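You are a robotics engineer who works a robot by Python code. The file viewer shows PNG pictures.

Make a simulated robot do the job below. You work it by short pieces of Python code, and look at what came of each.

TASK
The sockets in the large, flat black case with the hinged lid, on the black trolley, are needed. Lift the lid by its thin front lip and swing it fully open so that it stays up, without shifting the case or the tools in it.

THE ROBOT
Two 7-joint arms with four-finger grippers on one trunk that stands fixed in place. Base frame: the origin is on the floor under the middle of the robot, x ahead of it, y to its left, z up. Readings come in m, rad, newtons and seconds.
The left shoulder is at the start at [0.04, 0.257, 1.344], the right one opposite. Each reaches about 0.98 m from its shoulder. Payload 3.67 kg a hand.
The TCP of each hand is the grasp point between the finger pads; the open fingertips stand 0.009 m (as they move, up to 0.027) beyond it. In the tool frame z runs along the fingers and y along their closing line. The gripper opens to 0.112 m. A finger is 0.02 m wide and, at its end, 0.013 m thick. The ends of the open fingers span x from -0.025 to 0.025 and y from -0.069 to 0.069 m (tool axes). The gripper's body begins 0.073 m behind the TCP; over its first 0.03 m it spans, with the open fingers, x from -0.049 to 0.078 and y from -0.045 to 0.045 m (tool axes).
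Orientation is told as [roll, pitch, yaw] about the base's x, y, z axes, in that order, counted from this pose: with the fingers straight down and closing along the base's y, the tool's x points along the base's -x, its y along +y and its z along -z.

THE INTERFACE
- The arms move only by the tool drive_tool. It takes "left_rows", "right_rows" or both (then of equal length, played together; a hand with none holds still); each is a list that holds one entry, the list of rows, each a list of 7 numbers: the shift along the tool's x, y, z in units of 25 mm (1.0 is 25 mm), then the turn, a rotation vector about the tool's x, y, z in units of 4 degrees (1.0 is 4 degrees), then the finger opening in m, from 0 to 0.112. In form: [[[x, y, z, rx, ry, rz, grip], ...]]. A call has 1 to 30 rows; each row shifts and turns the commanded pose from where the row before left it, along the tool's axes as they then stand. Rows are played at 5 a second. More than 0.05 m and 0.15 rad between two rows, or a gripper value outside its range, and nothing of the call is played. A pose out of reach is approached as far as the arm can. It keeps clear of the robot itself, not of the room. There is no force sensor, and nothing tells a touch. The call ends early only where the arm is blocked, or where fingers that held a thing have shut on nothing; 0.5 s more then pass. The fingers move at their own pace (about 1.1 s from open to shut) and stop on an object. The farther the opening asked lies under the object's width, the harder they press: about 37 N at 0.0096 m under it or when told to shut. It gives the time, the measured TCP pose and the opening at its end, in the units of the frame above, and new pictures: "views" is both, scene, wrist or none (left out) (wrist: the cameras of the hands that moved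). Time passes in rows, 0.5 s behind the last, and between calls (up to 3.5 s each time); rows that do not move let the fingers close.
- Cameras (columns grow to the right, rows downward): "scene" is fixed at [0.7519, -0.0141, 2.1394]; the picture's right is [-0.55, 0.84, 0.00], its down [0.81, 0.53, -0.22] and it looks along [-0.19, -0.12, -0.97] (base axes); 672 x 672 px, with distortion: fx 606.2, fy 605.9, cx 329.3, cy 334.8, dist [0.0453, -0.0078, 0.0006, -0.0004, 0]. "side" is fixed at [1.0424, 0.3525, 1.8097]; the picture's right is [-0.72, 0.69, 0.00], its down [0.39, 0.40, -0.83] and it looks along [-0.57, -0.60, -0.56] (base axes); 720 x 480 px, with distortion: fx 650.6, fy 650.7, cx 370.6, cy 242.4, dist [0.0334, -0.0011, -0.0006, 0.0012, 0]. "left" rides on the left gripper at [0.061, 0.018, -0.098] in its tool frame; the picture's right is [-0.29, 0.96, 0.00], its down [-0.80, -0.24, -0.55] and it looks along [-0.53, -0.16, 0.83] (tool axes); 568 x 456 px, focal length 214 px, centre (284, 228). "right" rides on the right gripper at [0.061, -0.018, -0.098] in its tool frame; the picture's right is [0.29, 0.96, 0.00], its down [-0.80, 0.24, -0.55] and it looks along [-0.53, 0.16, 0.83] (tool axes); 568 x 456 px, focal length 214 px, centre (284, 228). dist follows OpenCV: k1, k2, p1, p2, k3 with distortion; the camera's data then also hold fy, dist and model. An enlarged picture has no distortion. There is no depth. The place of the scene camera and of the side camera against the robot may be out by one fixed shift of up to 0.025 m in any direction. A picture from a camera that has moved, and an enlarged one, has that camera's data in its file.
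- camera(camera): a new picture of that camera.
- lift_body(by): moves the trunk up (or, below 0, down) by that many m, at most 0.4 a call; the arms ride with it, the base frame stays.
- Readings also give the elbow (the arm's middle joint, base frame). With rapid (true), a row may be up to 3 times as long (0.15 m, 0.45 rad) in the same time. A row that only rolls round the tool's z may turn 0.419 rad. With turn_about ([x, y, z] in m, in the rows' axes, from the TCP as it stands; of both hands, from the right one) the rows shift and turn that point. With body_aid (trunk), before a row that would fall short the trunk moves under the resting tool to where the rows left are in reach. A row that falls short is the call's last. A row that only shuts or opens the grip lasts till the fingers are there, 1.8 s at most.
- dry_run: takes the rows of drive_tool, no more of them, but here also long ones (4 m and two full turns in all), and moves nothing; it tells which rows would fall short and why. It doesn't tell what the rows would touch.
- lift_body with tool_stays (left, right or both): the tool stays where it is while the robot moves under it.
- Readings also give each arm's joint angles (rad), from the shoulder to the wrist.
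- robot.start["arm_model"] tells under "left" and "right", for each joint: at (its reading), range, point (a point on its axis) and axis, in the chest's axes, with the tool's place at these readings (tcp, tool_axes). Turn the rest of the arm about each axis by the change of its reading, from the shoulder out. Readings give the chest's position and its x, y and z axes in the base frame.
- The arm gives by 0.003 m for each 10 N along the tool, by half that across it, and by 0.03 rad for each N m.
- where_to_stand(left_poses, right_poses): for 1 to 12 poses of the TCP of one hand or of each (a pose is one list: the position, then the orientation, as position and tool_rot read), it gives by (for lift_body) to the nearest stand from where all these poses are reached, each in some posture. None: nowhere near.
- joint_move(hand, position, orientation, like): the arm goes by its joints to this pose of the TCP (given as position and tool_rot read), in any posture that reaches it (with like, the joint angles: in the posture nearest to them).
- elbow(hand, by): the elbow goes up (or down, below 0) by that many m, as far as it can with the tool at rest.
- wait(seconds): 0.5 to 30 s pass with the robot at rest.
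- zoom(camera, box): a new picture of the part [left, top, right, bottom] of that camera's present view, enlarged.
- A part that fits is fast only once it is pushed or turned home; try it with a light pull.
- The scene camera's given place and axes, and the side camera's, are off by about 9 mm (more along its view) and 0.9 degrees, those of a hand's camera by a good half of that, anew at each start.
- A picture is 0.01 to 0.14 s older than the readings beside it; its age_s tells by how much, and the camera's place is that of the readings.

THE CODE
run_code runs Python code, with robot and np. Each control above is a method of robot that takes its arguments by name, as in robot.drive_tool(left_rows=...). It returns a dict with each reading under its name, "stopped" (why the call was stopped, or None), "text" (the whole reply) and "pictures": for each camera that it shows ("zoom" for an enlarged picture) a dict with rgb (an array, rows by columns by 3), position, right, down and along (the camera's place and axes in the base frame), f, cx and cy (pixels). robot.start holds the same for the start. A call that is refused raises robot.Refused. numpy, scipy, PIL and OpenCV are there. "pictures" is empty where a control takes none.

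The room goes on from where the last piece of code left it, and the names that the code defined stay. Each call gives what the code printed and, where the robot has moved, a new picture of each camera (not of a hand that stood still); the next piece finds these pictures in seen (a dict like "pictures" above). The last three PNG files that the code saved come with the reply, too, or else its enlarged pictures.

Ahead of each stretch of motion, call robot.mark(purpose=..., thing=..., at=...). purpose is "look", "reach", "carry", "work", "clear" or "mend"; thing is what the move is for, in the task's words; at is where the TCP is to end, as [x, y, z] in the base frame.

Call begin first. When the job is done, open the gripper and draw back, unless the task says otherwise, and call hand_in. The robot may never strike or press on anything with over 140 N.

Request:
begin()

```text
The code runs in /workdir/runs/start0.
time_s: 0.0
left_position: [0.3485, 0.0479, 1.5063]
left_tool_rot: [0.001, 0.002, 0.002]
left_finger_gap: 0.1121
left_joint angles: [2.197, 0.508, -1.251, 1.749, -0.853, 2.009, -1.639]
left_elbow: [0.2929, 0.4016, 1.5395]
right_position: [0.4533, -0.4556, 1.4937]
right_tool_rot: [0.005, 0.0, -0.001]
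right_finger_gap: 0.112
right_joint angles: [-0.024, 2.276, 0.391, 1.529, 2.3, -1.866, 0.229]
right_elbow: [0.0763, -0.5153, 1.5789]
trunk travel left (down, up): [-0.464, 0.05]
chest position: [0.0047, -0.002, 1.3441]
chest axes: [[1.0, 0.0, -0.0035], [0.0, 1.0, 0.0014], [0.0035, -0.0014, 1.0]]
at 0 s; pictures: scene, right, left, side
```

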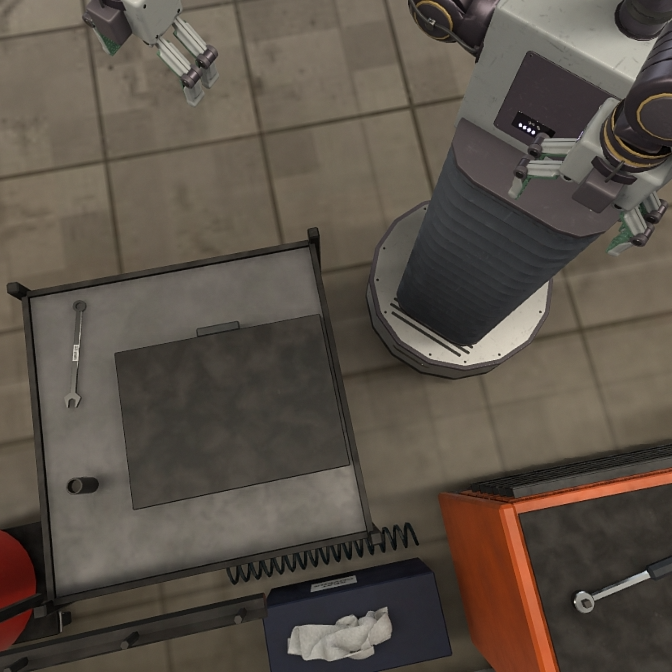

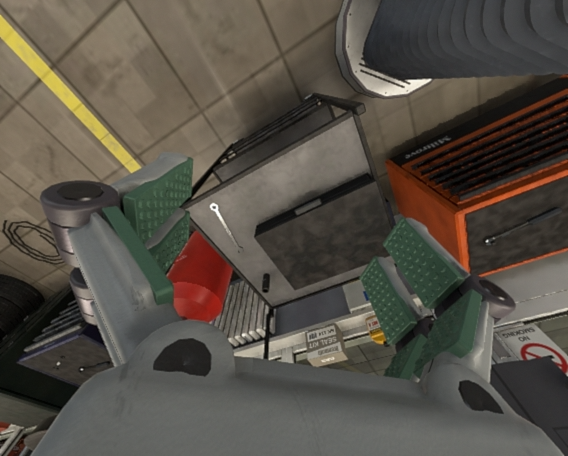

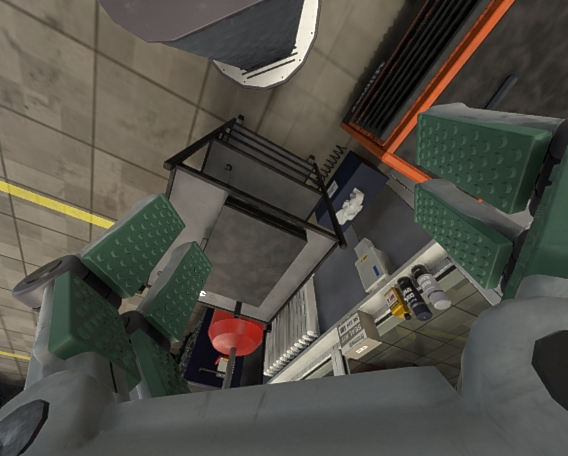

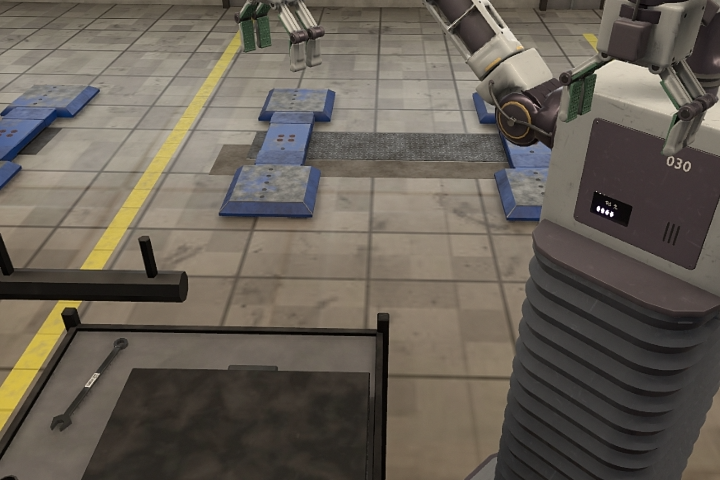

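```python
from PIL import Image
print(robot.start.keys())
for k,v in robot.start['pictures'].items():
    print(k,{a:b for a,b in v.items() if a!='rgb'})
print(robot.start['arm_model'])
r=robot.zoom(camera='scene',box=[170,280,282,392]); Image.fromarray(r['pictures']['zoom']['rgb']).save('a.png'); print(r['text']); print({a:b for a,b in r['pictures']['zoom'].items() if a!='rgb'})
r=robot.zoom(camera='side',box=[190,320,310,400]); Image.fromarray(r['pictures']['zoom']['rgb']).save('b.png')
r=robot.zoom(camera='right',box=[240,160,400,300]); Image.fromarray(r['pictures']['zoom']['rgb']).save('c.png')
```

```text
dict_keys(['stopped', 'text', 'time_s', 'left_position', 'left_tool_rot', 'left_finger_gap', 'left_joint angles', 'left_elbow', 'right_position', 'right_tool_rot', 'right_finger_gap', 'right_joint angles', 'right_elbow', 'trunk travel left (down, up)', 'chest position', 'chest axes', 'pictures', 'arm_model'])
scene {'position': array([ 0.7519, -0.0141,  2.1394]), 'right': array([-0.5486,  0.8361,  0.    ]), 'down': array([ 0.8147,  0.5346, -0.2248]), 'along': array([-0.1879, -0.1233, -0.9744]), 'f': 606.2, 'cx': 329.3, 'cy': 334.8, 'fy': 605.9, 'dist': array([ 0.0453, -0.0078,  0.0006, -0.0004,  0.    ]), 'model': 'radial', 'age_s': 0.042}
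right {'position': array([ 0.3911, -0.4753,  1.5919]), 'right': array([-0.2863,  0.9581,  0.0031]), 'down': array([0.7989, 0.2369, 0.5527]), 'along': array([ 0.5288,  0.1607, -0.8334]), 'f': 214.2, 'cx': 284.0, 'cy': 228.0, 'age_s': 0.047}
left {'position': array([0.288 , 0.0666, 1.6065]), 'right': array([2.868e-01, 9.580e-01, 4.000e-04]), 'down': array([ 0.7985, -0.2392,  0.5525]), 'along': array([ 0.5293, -0.1581, -0.8335]), 'f': 214.2, 'cx': 284.0, 'cy': 228.0, 'age_s': 0.036}
side {'position': array([1.0424, 0.3525, 1.8097]), 'right': array([-0.7221,  0.6918,  0.    ]), 'down': array([ 0.386 ,  0.4029, -0.8299]), 'along': array([-0.5741, -0.5993, -0.5579]), 'f': 650.6, 'cx': 370.6, 'cy': 242.4, 'fy': 650.7, 'dist': array([ 0.0334, -0.0011, -0.0006,  0.0012,  0.    ]), 'model': 'radial', 'age_s': 0.09}
{'left': {'at': [2.19685, 0.50789, -1.25105, 1.74917, -0.85259, 2.00905, -1.63869], 'range': [[-1.15192, 2.96706], [-0.40143, 2.56563], [-2.56563, 2.56563], [0.03491, 2.51327], [-2.86234, 2.86234], [-2.00713, 2.00713], [-3.00197, 3.00197]], 'point': [[0.0353, 0.1829, 0.0008], [0.0353, 0.2584, 0.0007], [0.1097, 0.3097, 0.0549], [0.2896, 0.4028, 0.1983], [0.3208, 0.2982, 0.2724], [0.337, 0.0531, 0.3885], [0.3373, 0.0529, 0.3335]], 'axis': [[0.0, -1.0, 0.0014], [-0.5888, 0.0011, 0.8082], [-0.7062, -0.4871, -0.5138], [0.6826, -0.2756, -0.6769], [-0.0598, 0.902, -0.4275], [0.9976, 0.0688, 0.0058], [-0.006, 0.003, 1.0]], 'slides': [False, False, False, False, False, False, False], 'tcp': [0.3383, 0.0524, 0.167], 'tool_axes': [[-1.0, -0.001, -0.006], [-0.001, 1.0, -0.003], [0.006, -0.003, -1.0]]}, 'right': {'at': [-0.02478, 2.27643, 0.39095, 1.52838, 2.30087, -1.86646, 0.22811], 'range': [[-1.15192, 2.96706], [-0.40143, 2.56563], [-2.56563, 2.56563], [0.03491, 2.51327], [-2.86234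, 2.86234], [-2.00713, 2.00713], [-3.00197, 3.00197]], 'point': [[0.0353, -0.1792, 0.0013], [0.0353, -0.2547, 0.0014], [0.0367, -0.3349, 0.0699], [0.0702, -0.5139, 0.2384], [0.1883, -0.5113, 0.297], [0.441, -0.4529, 0.3778], [0.4414, -0.4529, 0.3228]], 'axis': [[0.0, -1.0, 0.0014], [-0.9998, 0.0, 0.0213], [0.0138, -0.7603, 0.6494], [-0.366, 0.6006, 0.7109], [0.9302, 0.2151, 0.2973], [0.225, -0.9744, 0.0009], [0.0062, 0.0005, -1.0]], 'slides': [False, False, False, False, False, False, False], 'tcp': [0.4424, -0.4528, 0.1563], 'tool_axes': [[-1.0, 0.0012, -0.0062], [0.0012, 1.0, 0.0005], [0.0062, 0.0005, -1.0]]}}
6.00 times; it has an f, cx and cy of its own
{'position': array([ 0.7519, -0.0141,  2.1394]), 'right': array([-0.5486,  0.8361,  0.    ]), 'down': array([ 0.8147,  0.5346, -0.2248]), 'along': array([-0.1879, -0.1233, -0.9744]), 'f': 3637.4, 'cx': 954.0, 'cy': 328.6, 'age_s': 0.042}
at 0 s; pictures: a.png, b.png, c.png
```

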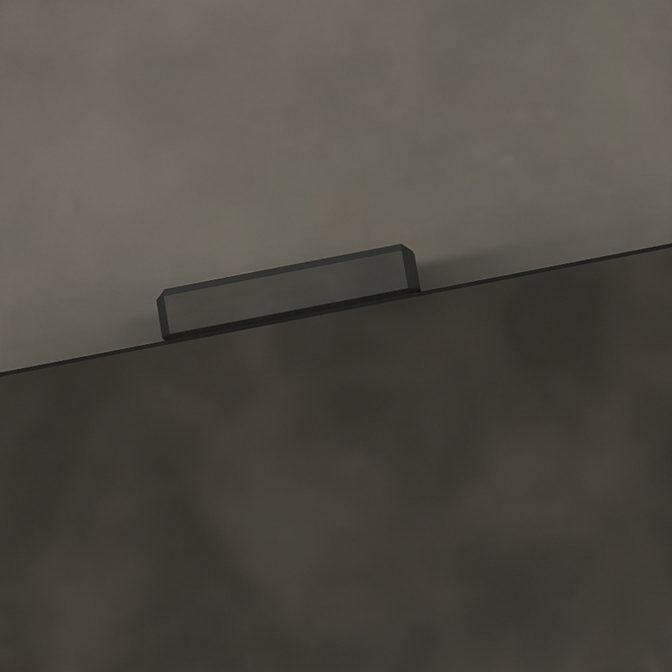

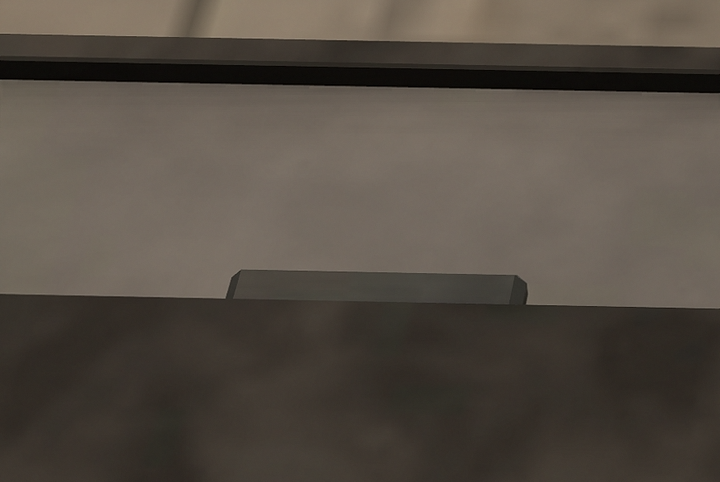

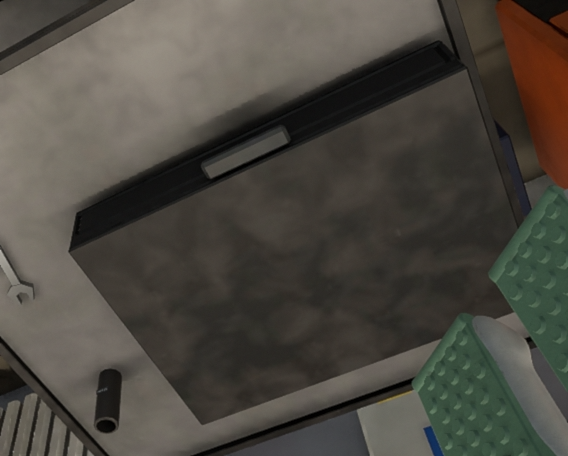

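```python
import cv2
Z={}
def zoom(name,cam,box,gain=1.0,save=True):
    r=robot.zoom(camera=cam,box=box); p=r['pictures']['zoom']; Z[name]=p
    im=p['rgb'].astype(float)
    if gain!=1: im=255*(im/255)**(1/gain)
    if save: Image.fromarray(im.clip(0,255).astype(np.uint8)).save(name+'.png')
    return p
zoom('s1','scene',[90,290,370,530],1.6)
zoom('d1','side',[60,300,400,480],1.6)
zoom('r1','right',[240,160,400,300],1.6)
for k,p in Z.items(): print(k,p['rgb'].shape,p['f'],p['cx'],p['cy'])
```

```text
s1 (672, 672, 3) 1464.3 573.6 155.4
d1 (482, 720, 3) 1385.4 657.3 -42.4
r1 (456, 568, 3) 697.8 166.7 221.5
at 0 s; pictures: s1.png, d1.png, r1.png
```

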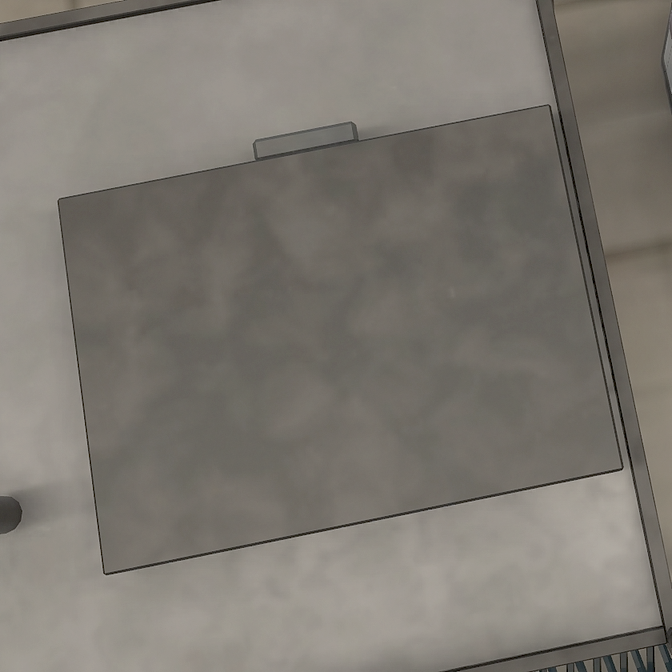

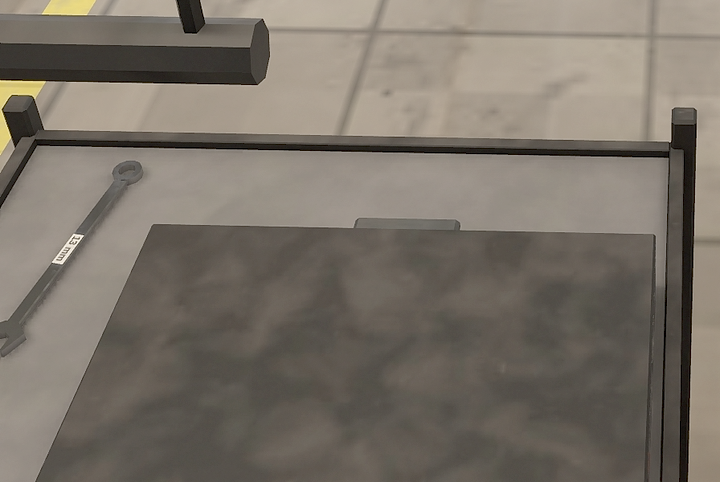

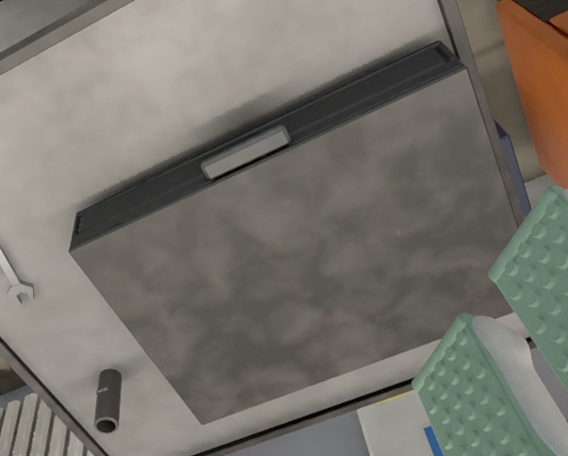

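```python
np.set_printoptions(precision=4,suppress=True)
S=robot.start['pictures']
def ray(p,u,v):
    fy=p.get('fy',p['f'])
    if 'dist' in p:
        K=np.array([[p['f'],0,p['cx']],[0,fy,p['cy']],[0,0,1]])
        x,y=cv2.undistortPoints(np.array([[[u,v]]],float),K,np.array(p['dist'],float))[0,0]
    else: x,y=(u-p['cx'])/p['f'],(v-p['cy'])/fy
    d=np.array(p['along'])+x*np.array(p['right'])+y*np.array(p['down'])
    return np.array(p['position']),d/np.linalg.norm(d)
def tri(*obs):
    A=np.zeros((3,3));b=np.zeros(3);rs=[ray(*o) for o in obs]
    for o,d in rs:
        M=np.eye(3)-np.outer(d,d);A+=M;b+=M@o
    x=np.linalg.solve(A,b)
    return x,np.array([np.linalg.norm(np.cross(x-o,d)) for o,d in rs])
def onz(p,u,v,z):
    o,d=ray(p,u,v);return o+d*(z-o[2])/d[2]
def proj(p,X):
    d=np.array(X)-p['position'];x=d@p['right']/(d@p['along']);y=d@p['down']/(d@p['along'])
    if 'dist' in p:
        k1,k2,p1,p2,k3=p['dist'];r2=x*x+y*y;s=1+k1*r2+k2*r2*r2
        x,y=x*s+2*p1*x*y+p2*(r2+2*x*x),y*s+p1*(r2+2*y*y)+2*p2*x*y
    return np.array([p['cx']+p['f']*x,p['cy']+p.get('fy',p['f'])*y])
s1,d1,r1=Z['s1'],Z['d1'],Z['r1']
pts={'FL':[(s1,58,199),(d1,152,224),(r1,70,251)],
'FR':[(s1,550,105),(d1,654,235),(r1,466,68)],
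'BL':[(s1,105,574),(r1,202,424)],
'lipL':[(s1,254,141),(d1,356,219),(r1,201,166)],
'lipR':[(s1,354,122),(d1,459,220),(r1,286,126)],
'ring':[(S['scene'],80,305),(S['side'],121,344),(S['right'],214,207)],
'postR':[(S['scene'],313,232),(S['side'],383,316),(S['right'],361,109)],
'postL':[(S['scene'],12,288),(S['side'],69,311)],
'railend':[(S['scene'],266,604),(S['side'],184,286)],
'peg':[(S['scene'],238,620),(S['side'],144,238)],
}
for k,o in pts.items():
    print(k,*tri(*o))
    if len(o)==3:
        print('    sd',*tri(o[0],o[1]),' sr',*tri(o[0],o[2]),' dr',*tri(o[1],o[2]))
zoom('l1','left',[150,100,370,330],1.6)
zoom('r2','right',[270,175,345,235],1.8)
zoom('s2','scene',[0,440,300,672],1.6)
```

```text
FL [ 0.789  -0.4543  1.0595] [0.005  0.0066 0.0044]
    sd [ 0.7888 -0.4622  1.0516] [0.0047 0.0047]  sr [ 0.7833 -0.4521  1.0659] [0.0018 0.0018]  dr [ 0.7923 -0.4531  1.0582] [0.0047 0.0047]
FR [ 0.5223 -0.1872  1.0571] [0.0023 0.0052 0.0037]
    sd [ 0.5211 -0.1908  1.051 ] [0.0031 0.0031]  sr [ 0.5201 -0.1867  1.0611] [0.001 0.001]  dr [ 0.5237 -0.1865  1.0566] [0.0043 0.0043]
BL [ 0.9789 -0.2587  1.0637] [0.0023 0.0023]
lipL [ 0.6709 -0.3616  1.0505] [0.0043 0.006  0.0032]
    sd [ 0.6697 -0.3673  1.0433] [0.0044 0.0044]  sr [ 0.6668 -0.3603  1.0565] [0.0004 0.0004]  dr [ 0.6736 -0.3608  1.0495] [0.0041 0.0041]
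lipR [ 0.6148 -0.3054  1.051 ] [0.0028 0.006  0.0051]
    sd [ 0.6144 -0.3107  1.0448] [0.0034 0.0034]  sr [ 0.6115 -0.3043  1.0557] [0.0022 0.0022]  dr [ 0.6163 -0.3043  1.0502] [0.0053 0.0053]
ring [ 0.7543 -0.5949  0.9967] [0.0071 0.0062 0.0023]
    sd [ 0.7521 -0.6052  0.9849] [0.0056 0.0056]  sr [ 0.7475 -0.5901  1.0093] [0.0004 0.0004]  dr [ 0.7589 -0.595   0.9947] [0.0023 0.0023]
postR [ 0.3848 -0.2939  1.0291] [0.002  0.0053 0.0039]
    sd [ 0.3834 -0.2978  1.0235] [0.0031 0.0031]  sr [ 0.3832 -0.2928  1.0335] [0.0011 0.0011]  dr [ 0.3859 -0.2935  1.0286] [0.0045 0.0045]
postL [ 0.7945 -0.7119  1.0236] [0.0041 0.0041]
railend [ 0.8835 -0.0007  1.5272] [0.0022 0.0022]
peg [ 0.8983 -0.0145  1.5679] [0.002 0.002]
at 0 s; pictures: l1.png, r2.png, s2.png
```

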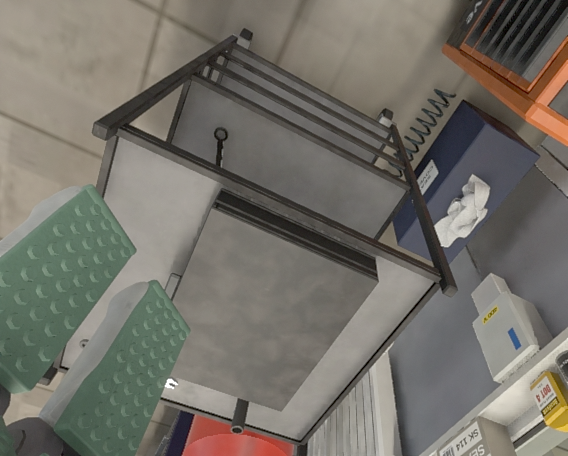

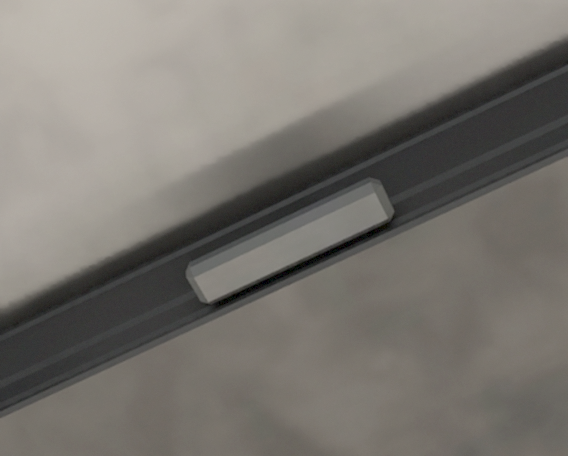

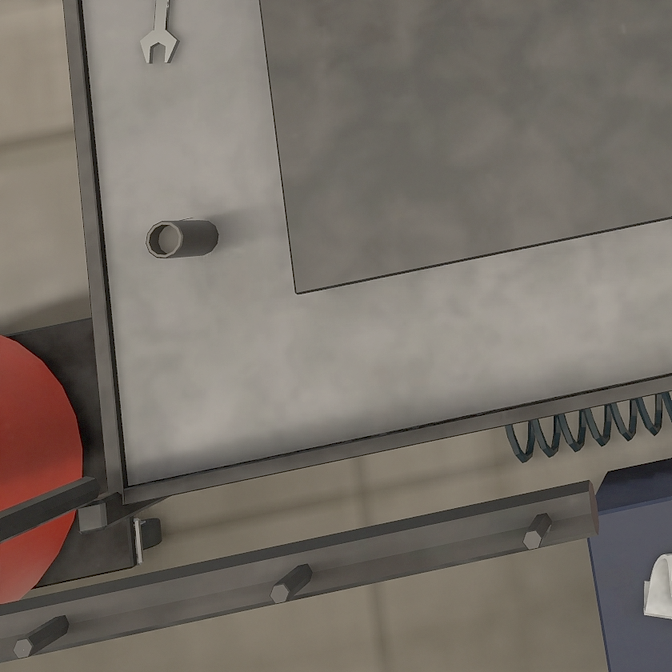

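```python
zoom('l2','left',[218,180,313,256],2.2)
zoom('r3','right',[245,195,320,255],2.2)
zoom('r4','right',[320,160,395,220],2.2)
for k in ['l2','r3','r4']:
    im=Image.open(k+'.png'); im.resize((im.width*2,im.height*2),Image.LANCZOS).save(k+'.png')
```

```text
at 0 s; pictures: l2.png, r3.png, r4.png
```

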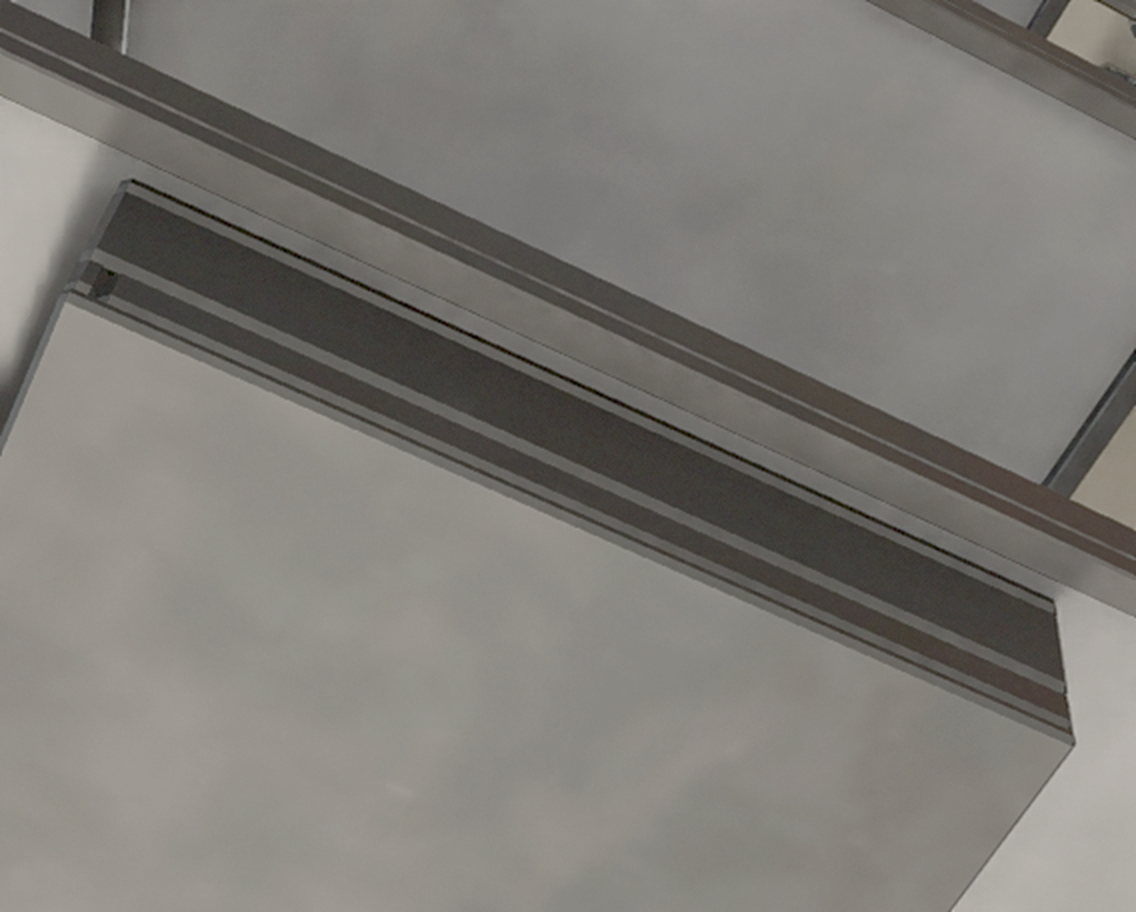

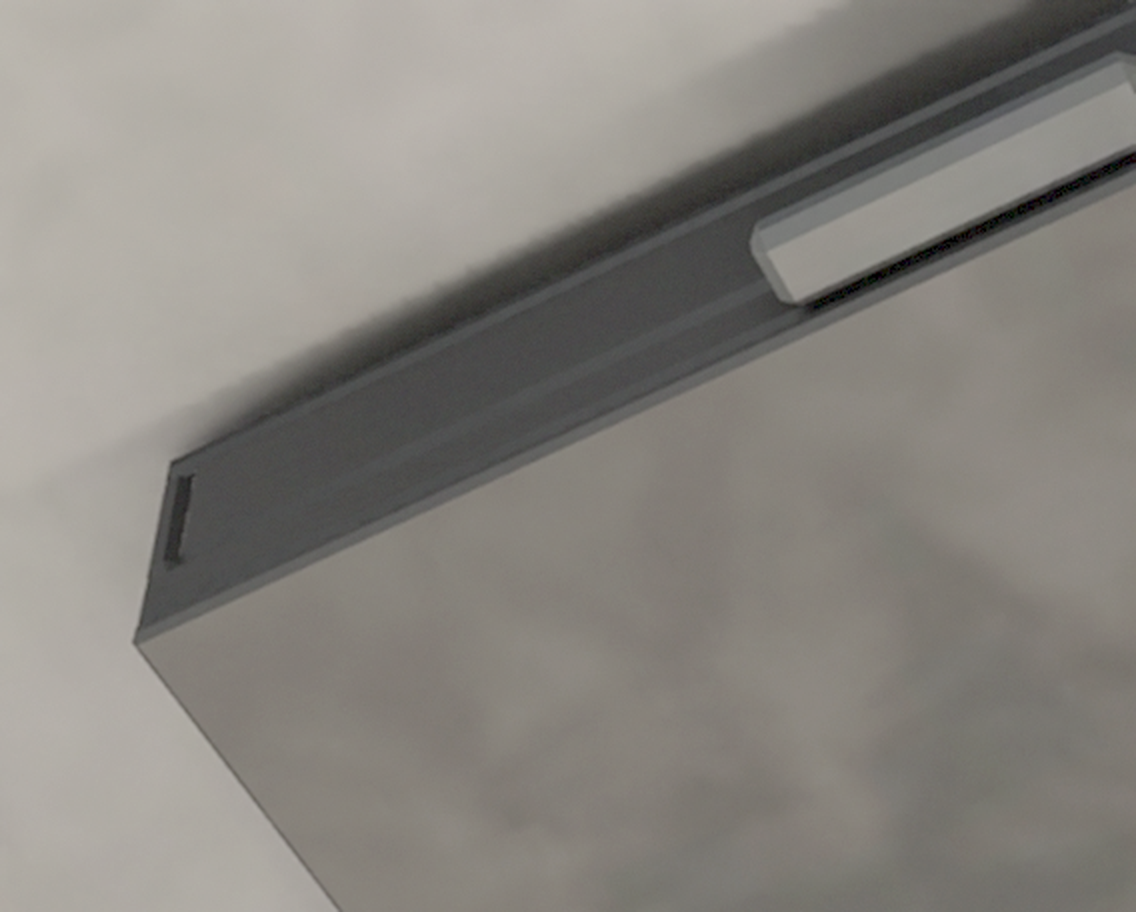

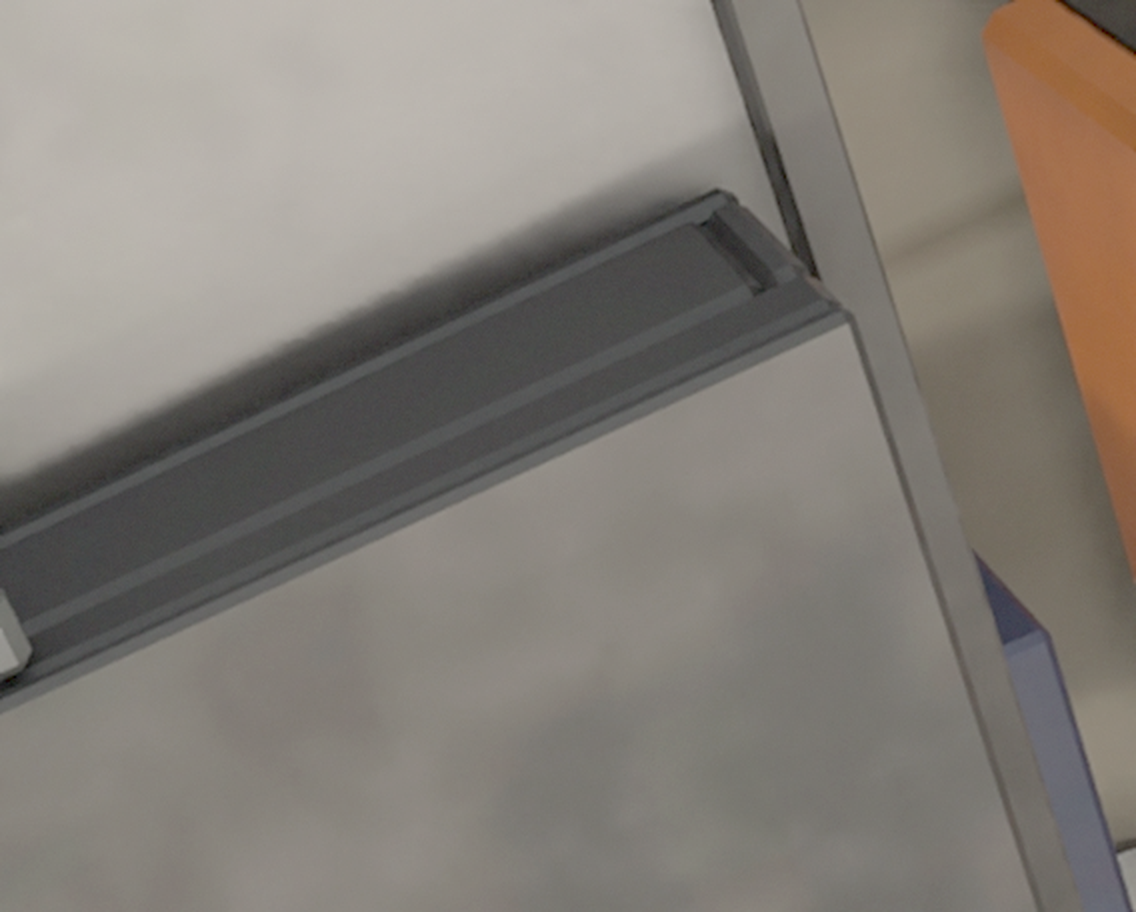

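```python
from scipy.optimize import least_squares
from scipy.spatial.transform import Rotation as Rot, Slerp
l1,l2,r2,r3,r4=[Z[k] for k in ['l1','l2','r2','r3','r4']]
# case params: front-mid top (x,y,z), yaw, halfwidth, depth, height, lip half width, lip depth, lip top drop
def cframe(c):
    n=np.array([np.cos(c[3]),np.sin(c[3]),0]);u=np.array([n[1],-n[0],0]);return np.array(c[:3]),u,n,np.array([0,0,1.])
def cpt(c,k):
    o,u,n,z=cframe(c);w,d,h,lw,ld,lz=c[4:10]
    t={'FL':(w,0,0),'FR':(-w,0,0),'BL':(w,d,0),'BR':(-w,d,0),'FLb':(w+.001,-.001,-h),'FRb':(-w-.001,-.001,-h),'BRb':(-w-.001,d+.001,-h),
       'lipL':(lw,-ld,-lz),'lipR':(-lw,-ld,-lz)}[k]
    return o+t[0]*u+t[1]*n+t[2]*z
sl=zoom('sl','scene',[170,280,282,392],save=False); dl=zoom('dl','side',[190,320,310,400],save=False)
OBS=[('scene',s1,'FL',59,200),('scene',s1,'FR',549,106),('scene',s1,'BL',105.5,573),('scene',s1,'BR',622,468),
('scene',sl,'lipL',164,295),('scene',sl,'lipR',402,251),('side',dl,'lipL',241,270),('side',dl,'lipR',514,275),
('side',d1,'FL',152.5,224),('side',d1,'FR',653,235),
('right',r3,'FL',69,322),('right',r3,'FLb',85.5,231),('right',r4,'FR',424,161.5),('right',r4,'FRb',361,94.5),('right',r1,'BL',202,424),
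('right',r2,'lipL',195,276),('right',r2,'lipR',376,193),
('left',l2,'FR',35.5,151),('left',l2,'BR',537,372),('left',l2,'FRb',65.5,90),('left',l2,'BRb',526.5,299),('left',l1,'BL',282,410)]
CAMS=['scene','side','right','left']
def corr(p,e):
    R=np.array([p['right'],p['down'],p['along']]).T
    R2=R@Rot.from_rotvec(e[3:]).as_matrix();q=dict(p)
    q['position']=np.array(p['position'])+R@e[:3];q['right'],q['down'],q['along']=R2.T;return q
def res(x):
    c=x[:10];E=dict(zip(CAMS,x[10:34].reshape(4,6)));r=[]
    for cam,p,k,a,b in OBS: r+=list((proj(corr(p,E[cam]),cpt(c,k))-[a,b])/p['f']/0.001)
    for cam in CAMS:
        s=(0.012,0.010) if cam in('scene','side') else (0.003,0.006)
        r+=list(E[cam][:3]/s[0])+list(E[cam][3:]/s[1])
    return np.array(r)
x0=np.r_[.655,-.32,1.06,np.pi/4,.19,.27,.06,.04,.016,.008,np.zeros(24)]
sol=least_squares(res,x0);c=sol.x[:10];print(c,np.degrees(c[3]),sol.cost);print(sol.x[10:].reshape(4,6));print(np.sqrt(np.diag(np.linalg.inv(sol.jac.T@sol.jac)))[:10])
print(sol.fun[:2*len(OBS)].round(1))
R0=np.diag([-1.,1,-1])
def rpy2R(r): return Rot.from_euler('xyz',r).as_matrix()@R0
def R2rpy(R): return Rot.from_matrix(R@R0.T).as_euler('xyz')
AM=robot.start['arm_model']['right']
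CH=np.array(robot.start['chest position']);CR=np.array(robot.start['chest axes']).T
def fk(q,dz=0,full=False):
    R=np.eye(3);t=np.zeros(3);P=[]
    for i in range(7):
        a=np.array(AM['axis'][i]);a/=np.linalg.norm(a);p=np.array(AM['point'][i])
        P.append(CH+[0,0,dz]+CR@(R@p+t))
        Ri=Rot.from_rotvec(a*(q[i]-AM['at'][i])).as_matrix()
        t=t+R@(p-Ri@p);R=R@Ri
    pos=CH+[0,0,dz]+CR@(R@np.array(AM['tcp'])+t);Rt=CR@R@np.array(AM['tool_axes']).T
    return (pos,Rt,np.array(P)) if full else (pos,Rt)
print(fk(robot.start['right_joint angles'],full=True))
O,U,N,ZZ=cframe(c)
def handR(p,a=0):
    p=np.radians(p);z=np.cos(p)*N-np.sin(p)*ZZ;y=np.sin(p)*N+np.cos(p)*ZZ;x=np.cross(y,z)
    return np.array([x,y,z]).T@Rot.from_euler('y',-a,degrees=True).as_matrix()
H=O+N*(c[5]+.002)-ZZ*.02
def lid(th,r,m):
    th=np.radians(th);return H+r*(-np.cos(th)*N+np.sin(th)*ZZ)+m*(np.sin(th)*N+np.cos(th)*ZZ)
for th in [0,45,90,100,110,120]:
  for p in [15,30,45,60,75]:
    R=handR(p);X=lid(th,c[5]+.015,.008)-R[:,2]*.02
    w=robot.where_to_stand(right_poses=[list(X)+list(R2rpy(R))])
    print(th,p,X,w['text'][:100].replace('\n',' '))
```

```text
[ 0.6515 -0.3143  1.061   0.7889  0.1888  0.2783  0.0664  0.0371  0.0169
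  0.0056] 45.19998480820714 12.29746014528321
[[ 0.0062  0.0002 -0.012  -0.0001  0.0021 -0.0114]
 [ 0.0073 -0.0027 -0.0016  0.0015  0.0036 -0.0085]
 [ 0.0007 -0.0016 -0.0036 -0.0022  0.0046 -0.0008]
 [ 0.0007  0.0014  0.0046 -0.0075 -0.0032  0.0006]]
[0.0034 0.0031 0.0051 0.0038 0.0015 0.0023 0.0009 0.0004 0.0005 0.0009]
[ 0.2 -0.3 -0.4 -0.3  0.1  0.6  0.   0.1  0.2  0.1 -0.1 -0.3 -0.2 -0.
 -0.1  0.1  0.1  0.2  0.2 -0.3  0.7 -0.9 -1.3 -0.3 -0.4  0.6  0.4 -0.5
  0.7  1.   0.2  0.5 -0.2 -0.4  1.   1.  -1.3 -1.3 -0.  -0.2  0.8  0.2
 -0.6  0.4]
(array([ 0.4476, -0.4551,  1.4983]), array([[-1.    ,  0.0019,  0.0038],
       [ 0.0019,  1.    ,  0.0014],
       [-0.0038,  0.0014, -1.    ]]), array([[ 0.04  , -0.1812,  1.345 ],
       [ 0.04  , -0.2567,  1.345 ],
       [ 0.0416, -0.337 ,  1.4134],
       [ 0.0755, -0.5163,  1.5815],
       [ 0.1938, -0.5138,  1.6397],
       [ 0.4467, -0.4554,  1.7198],
       [ 0.447 , -0.4553,  1.6648]]))
0 15 [ 0.6287 -0.3372  1.0542] by: 0.0
0 30 [ 0.6301 -0.3358  1.059 ] by: 0.0
0 45 [ 0.6324 -0.3336  1.0632] by: 0.0
0 60 [ 0.6353 -0.3306  1.0664] by: 0.0
0 75 [ 0.6387 -0.3272  1.0684] by: 0.0
45 15 [ 0.6933 -0.2723  1.2593] by: 0.0
45 30 [ 0.6947 -0.2708  1.2641] by: 0.0
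45 45 [ 0.6969 -0.2686  1.2683] by: 0.0
45 60 [ 0.6998 -0.2656  1.2714] by: 0.0
45 75 [ 0.7032 -0.2622  1.2734] by: 0.0
90 15 [ 0.8411 -0.1234  1.3396] by: 0.0
90 30 [ 0.8425 -0.122   1.3444] by: 0.0
90 45 [ 0.8447 -0.1197  1.3485] by: 0.0
90 60 [ 0.8476 -0.1168  1.3517] by: None
90 75 [ 0.851  -0.1134  1.3537] by: None
100 15 [ 0.8769 -0.0874  1.3337] by: 0.0
100 30 [ 0.8783 -0.0859  1.3385] by: 0.0
100 45 [ 0.8805 -0.0837  1.3427] by: None
100 60 [ 0.8834 -0.0807  1.3459] by: None
100 75 [ 0.8868 -0.0773  1.3478] by: None
110 15 [ 0.9114 -0.0526  1.3191] by: None
110 30 [ 0.9128 -0.0512  1.3239] by: None
110 45 [ 0.9151 -0.0489  1.3281] by: None
110 60 [ 0.918  -0.046   1.3313] by: None
110 75 [ 0.9214 -0.0425  1.3333] by: None
120 15 [ 0.9437 -0.0201  1.2963] by: None
120 30 [ 0.9451 -0.0187  1.3011] by: None
120 45 [ 0.9473 -0.0164  1.3052] by: None
120 60 [ 0.9502 -0.0135  1.3084] by: None
120 75 [ 0.9536 -0.0101  1.3104] by: None
at 0 s; pictures: scene, side, 014_zoom.png, 015_zoom.png
```

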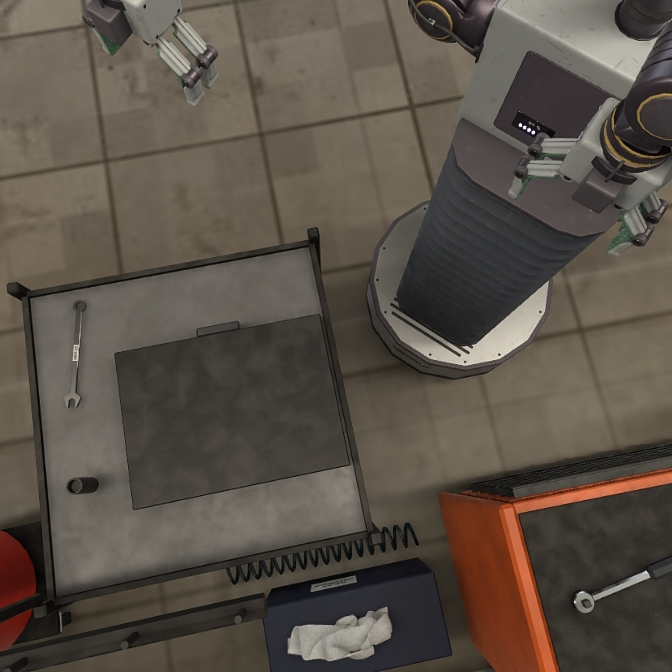

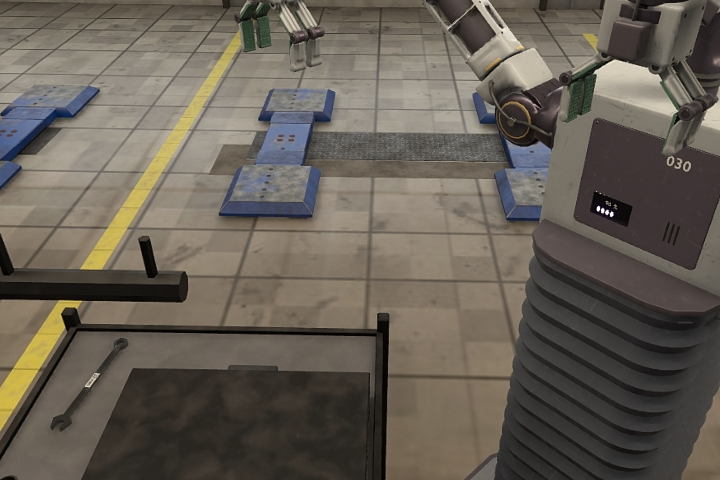

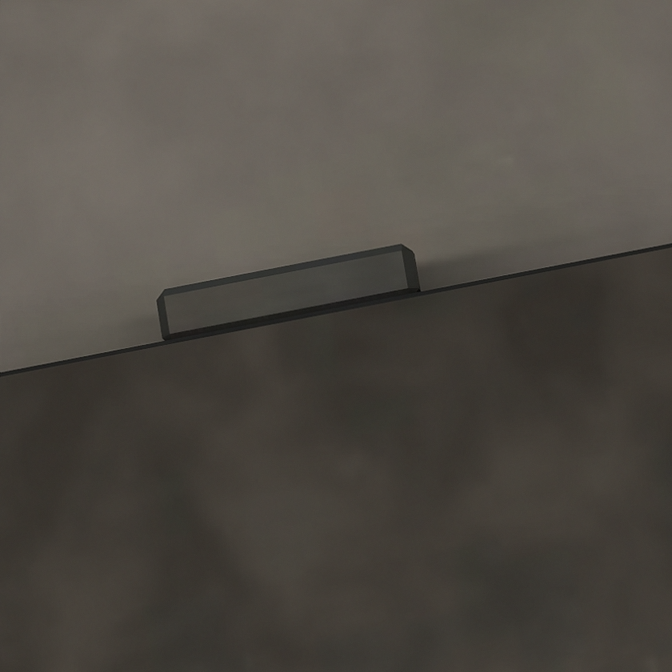

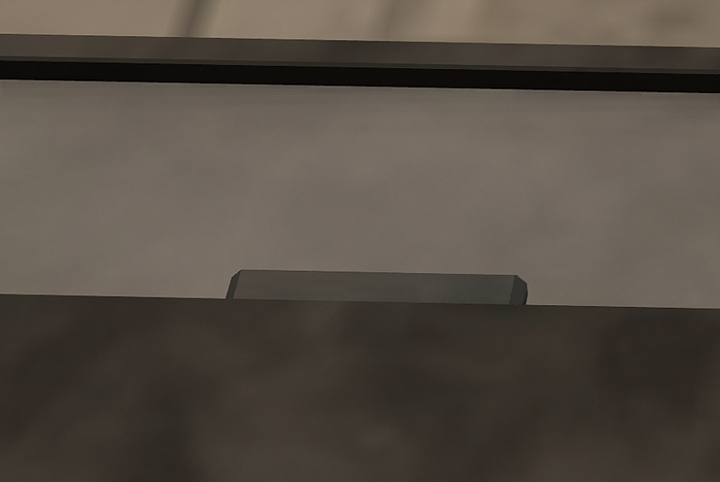

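```python
def rows_from(P0,Rm0,poses):
    rows=[];P,R=np.array(P0),Rm0
    for X,Rn,g in poses:
        d=R.T@(X-P)/0.025;w=np.degrees(Rot.from_matrix(R.T@Rn).as_rotvec())/4
        rows.append([float(v) for v in np.r_[d,w,g]]);P,R=X,Rn
    return rows
P0=np.array(robot.start['right_position']);Rs=rpy2R(robot.start['right_tool_rot'])
H=O+N*(c[5]+.001)-ZZ*.022
def pose(th,p,a,r=.283,m=.010,uo=-.028,tool=(0.025,0,0.027)):
    R=handR(p,a);return lid(th,r,m)+U*uo-R@np.array(tool),R
print(handR(20,28))
for a in [28]:
    X,R=pose(0,20,a)
    pre=X-R[:,2]*0.055
    sl_=Slerp([0,1],Rot.from_matrix([Rs,R]))
    ps=[(P0+(pre-P0)*t,sl_(t).as_matrix(),.04) for t in np.linspace(0,1,9)[1:]]+[(X,R,.04)]
    for th,p in [(10,22),(20,25),(30,32),(40,40),(50,48),(60,55),(70,60),(80,64),(90,66),(95,66)]:
        ps.append((*pose(th,p,a),.012))
    for th,p in [(100,60),(105,56),(110,51),(115,46),(120,40)]:
        ps.append((*pose(th,p,a,r=.297,m=.015,tool=(0.02,0.035,0.0)),.07))
    for X,R,g in ps: print(X,np.linalg.norm(X-R[:,2]*.2215-[.04,-.257,1.345]).round(3))
    d=robot.dry_run(right_rows=[rows_from(P0,Rs,ps)]);print(d['text']);print(d.keys())
zoom('f1','right',[90,130,230,270],1.5)
zoom('f2','right',[340,200,500,350],1.5)
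zoom('f3','side',[220,0,350,87],1.3)
```

```text
[[-0.3157  0.241   0.9178]
 [ 0.9352  0.2427  0.2579]
 [-0.1606  0.9397 -0.302 ]]
[ 0.4668 -0.4414  1.4417] 0.552
[ 0.4804 -0.4271  1.3897] 0.511
[ 0.4939 -0.4129  1.3377] 0.47
[ 0.5075 -0.3987  1.2858] 0.432
[ 0.521  -0.3844  1.2338] 0.401
[ 0.5346 -0.3702  1.1818] 0.383
[ 0.5481 -0.3559  1.1298] 0.383
[ 0.5617 -0.3417  1.0778] 0.402
[ 0.6122 -0.3275  1.0612] 0.447
[ 0.6167 -0.3229  1.1114] 0.426
[ 0.6274 -0.3121  1.1603] 0.416
[ 0.6447 -0.2948  1.2081] 0.423
[ 0.6677 -0.2716  1.2515] 0.452
[ 0.6956 -0.2435  1.2887] 0.498
[ 0.7272 -0.2117  1.3183] 0.552
[ 0.761  -0.1776  1.3392] 0.607
[ 0.7965 -0.1419  1.3515] 0.661
[ 0.832  -0.1062  1.3545] 0.709
[ 0.8493 -0.0887  1.3526] 0.728
[ 0.8631 -0.0866  1.3196] 0.717
[ 0.8812 -0.0683  1.3103] 0.726
[ 0.8992 -0.0502  1.2983] 0.732
[ 0.9167 -0.0326  1.2843] 0.74
[ 0.9339 -0.0153  1.268 ] 0.746
every row is in reach
dict_keys(['stopped', 'text', 'every row is in reach', 'pictures'])
at 0 s; pictures: scene, side, f1.png, f2.png, f3.png
```

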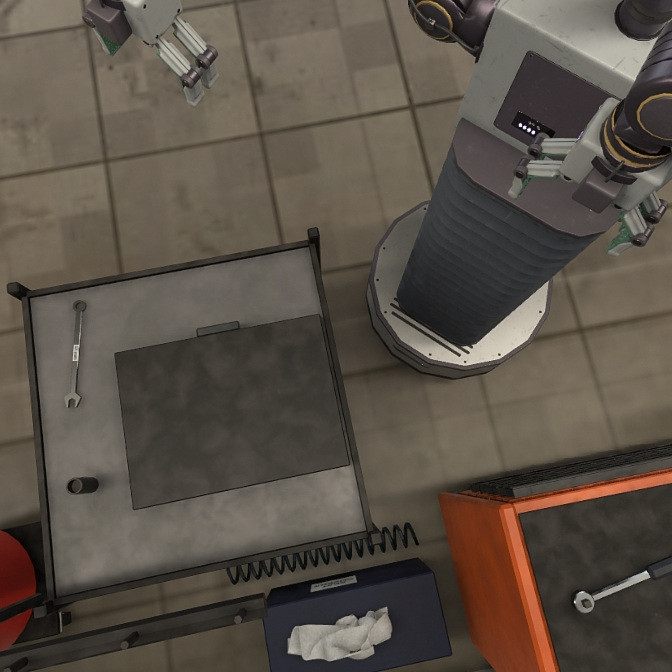

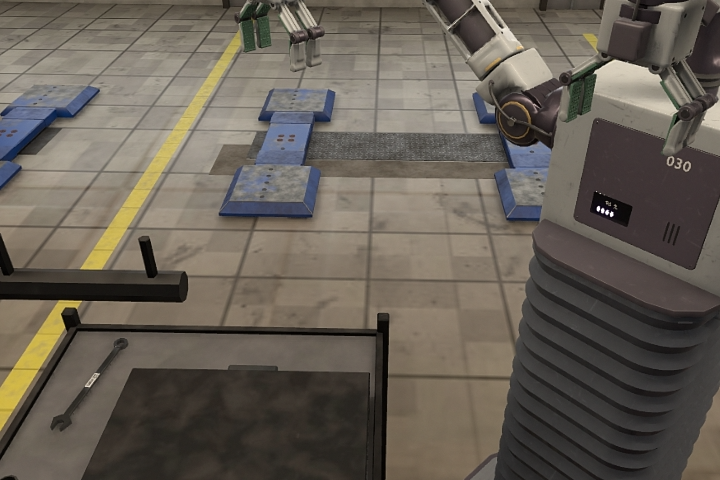

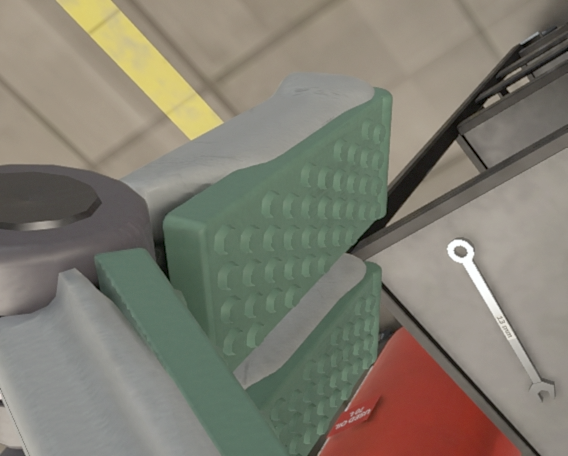

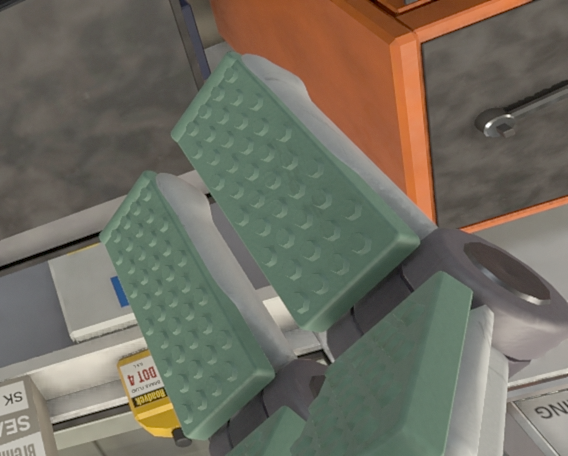

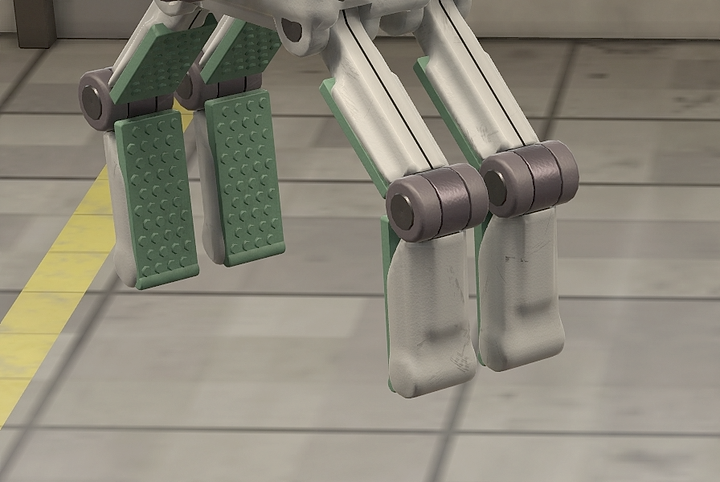

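```python
for a in [10,15,20,24]:
    X,R=pose(0,22,a)
    pre=X-R[:,2]*0.055
    sl_=Slerp([0,1],Rot.from_matrix([Rs,R]))
    ps=[(P0+(pre-P0)*t,sl_(t).as_matrix(),.04) for t in np.linspace(0,1,9)[1:]]+[(X,R,.04)]
    for th,p in [(10,22),(20,25),(30,32),(40,40),(50,48),(60,55),(70,60),(80,64),(90,66),(95,66)]:
        ps.append((*pose(th,p,a),.012))
    for th,p in [(100,60),(105,56),(110,51),(115,46),(120,40)]:
        ps.append((*pose(th,p,a,r=.297,m=.015,tool=(0.02,0.035,0.0)),.07))
    print(a,[float(np.linalg.norm(X-R[:,2]*.2215-[.04,-.257,1.345]).round(3)) for X,R,g in ps[-7:]])
    d=robot.dry_run(right_rows=[rows_from(P0,Rs,ps)]);print(d['text'])
E=dict(zip(CAMS,sol.x[10:34].reshape(4,6)))
for k,o in {'post':[('scene',313,232),('side',383,316),('right',361,109)],'rail':[('scene',266,604),('side',184,286)],'ring':[('scene',80,305),('side',121,344),('right',214,207)]}.items():
    x,e=tri(*[(corr(S[n],E[n]),a,b) for n,a,b in o]);print(k,x,e,(x-O)@U,(x-O)@N)
zoom('h1','side',[540,0,720,160],1.3)
zoom('h2','scene',[490,60,672,260],1.3)
zoom('h3','scene',[70,0,230,120],1.3)
```

```text
10 [0.748, 0.766, 0.749, 0.757, 0.761, 0.767, 0.771]
right hand would fall short: row 19, 22, 23, 24 (row 19: the arm is stretched; short by 0.015 m and 0.0 rad; no clear posture reaches the last pose from here; with body_aid the robot looks for a place from which the rows are in reach)
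15 [0.736, 0.755, 0.739, 0.747, 0.752, 0.757, 0.762]
right hand would fall short: row 24 (row 24: the arm is stretched; short by 0.033 m and 0.105 rad; no clear posture reaches the last pose from here; with body_aid the robot looks for a place from which the rows are in reach)
20 [0.725, 0.744, 0.73, 0.738, 0.743, 0.749, 0.754]
right hand would fall short: row 13, 14, 15, 16, 17, 18, 19, 20, 21, 22, 23, 24 (row 13: joint 2, 5 at its end (1 is at the shoulder); short by 0.01 m and 0.035 rad; another posture of the arm reaches the last pose; with body_aid the robot looks for a place from which the rows are in reach)
24 [0.716, 0.736, 0.723, 0.731, 0.737, 0.744, 0.75]
every row is in reach
post [ 0.379  -0.2891  1.032 ] [0.0004 0.0003 0.0001] -0.21117359635971936 -0.17414927903735056
rail [0.8804 0.0106 1.5347] [0.0008 0.0008] -0.06656035002668474 0.39181371591371783
ring [ 0.751  -0.5885  0.9983] [0.0014 0.002  0.0025] 0.263791580299273 -0.12448860437622902
at 0 s; pictures: scene, side, h1.png, h2.png, h3.png
```

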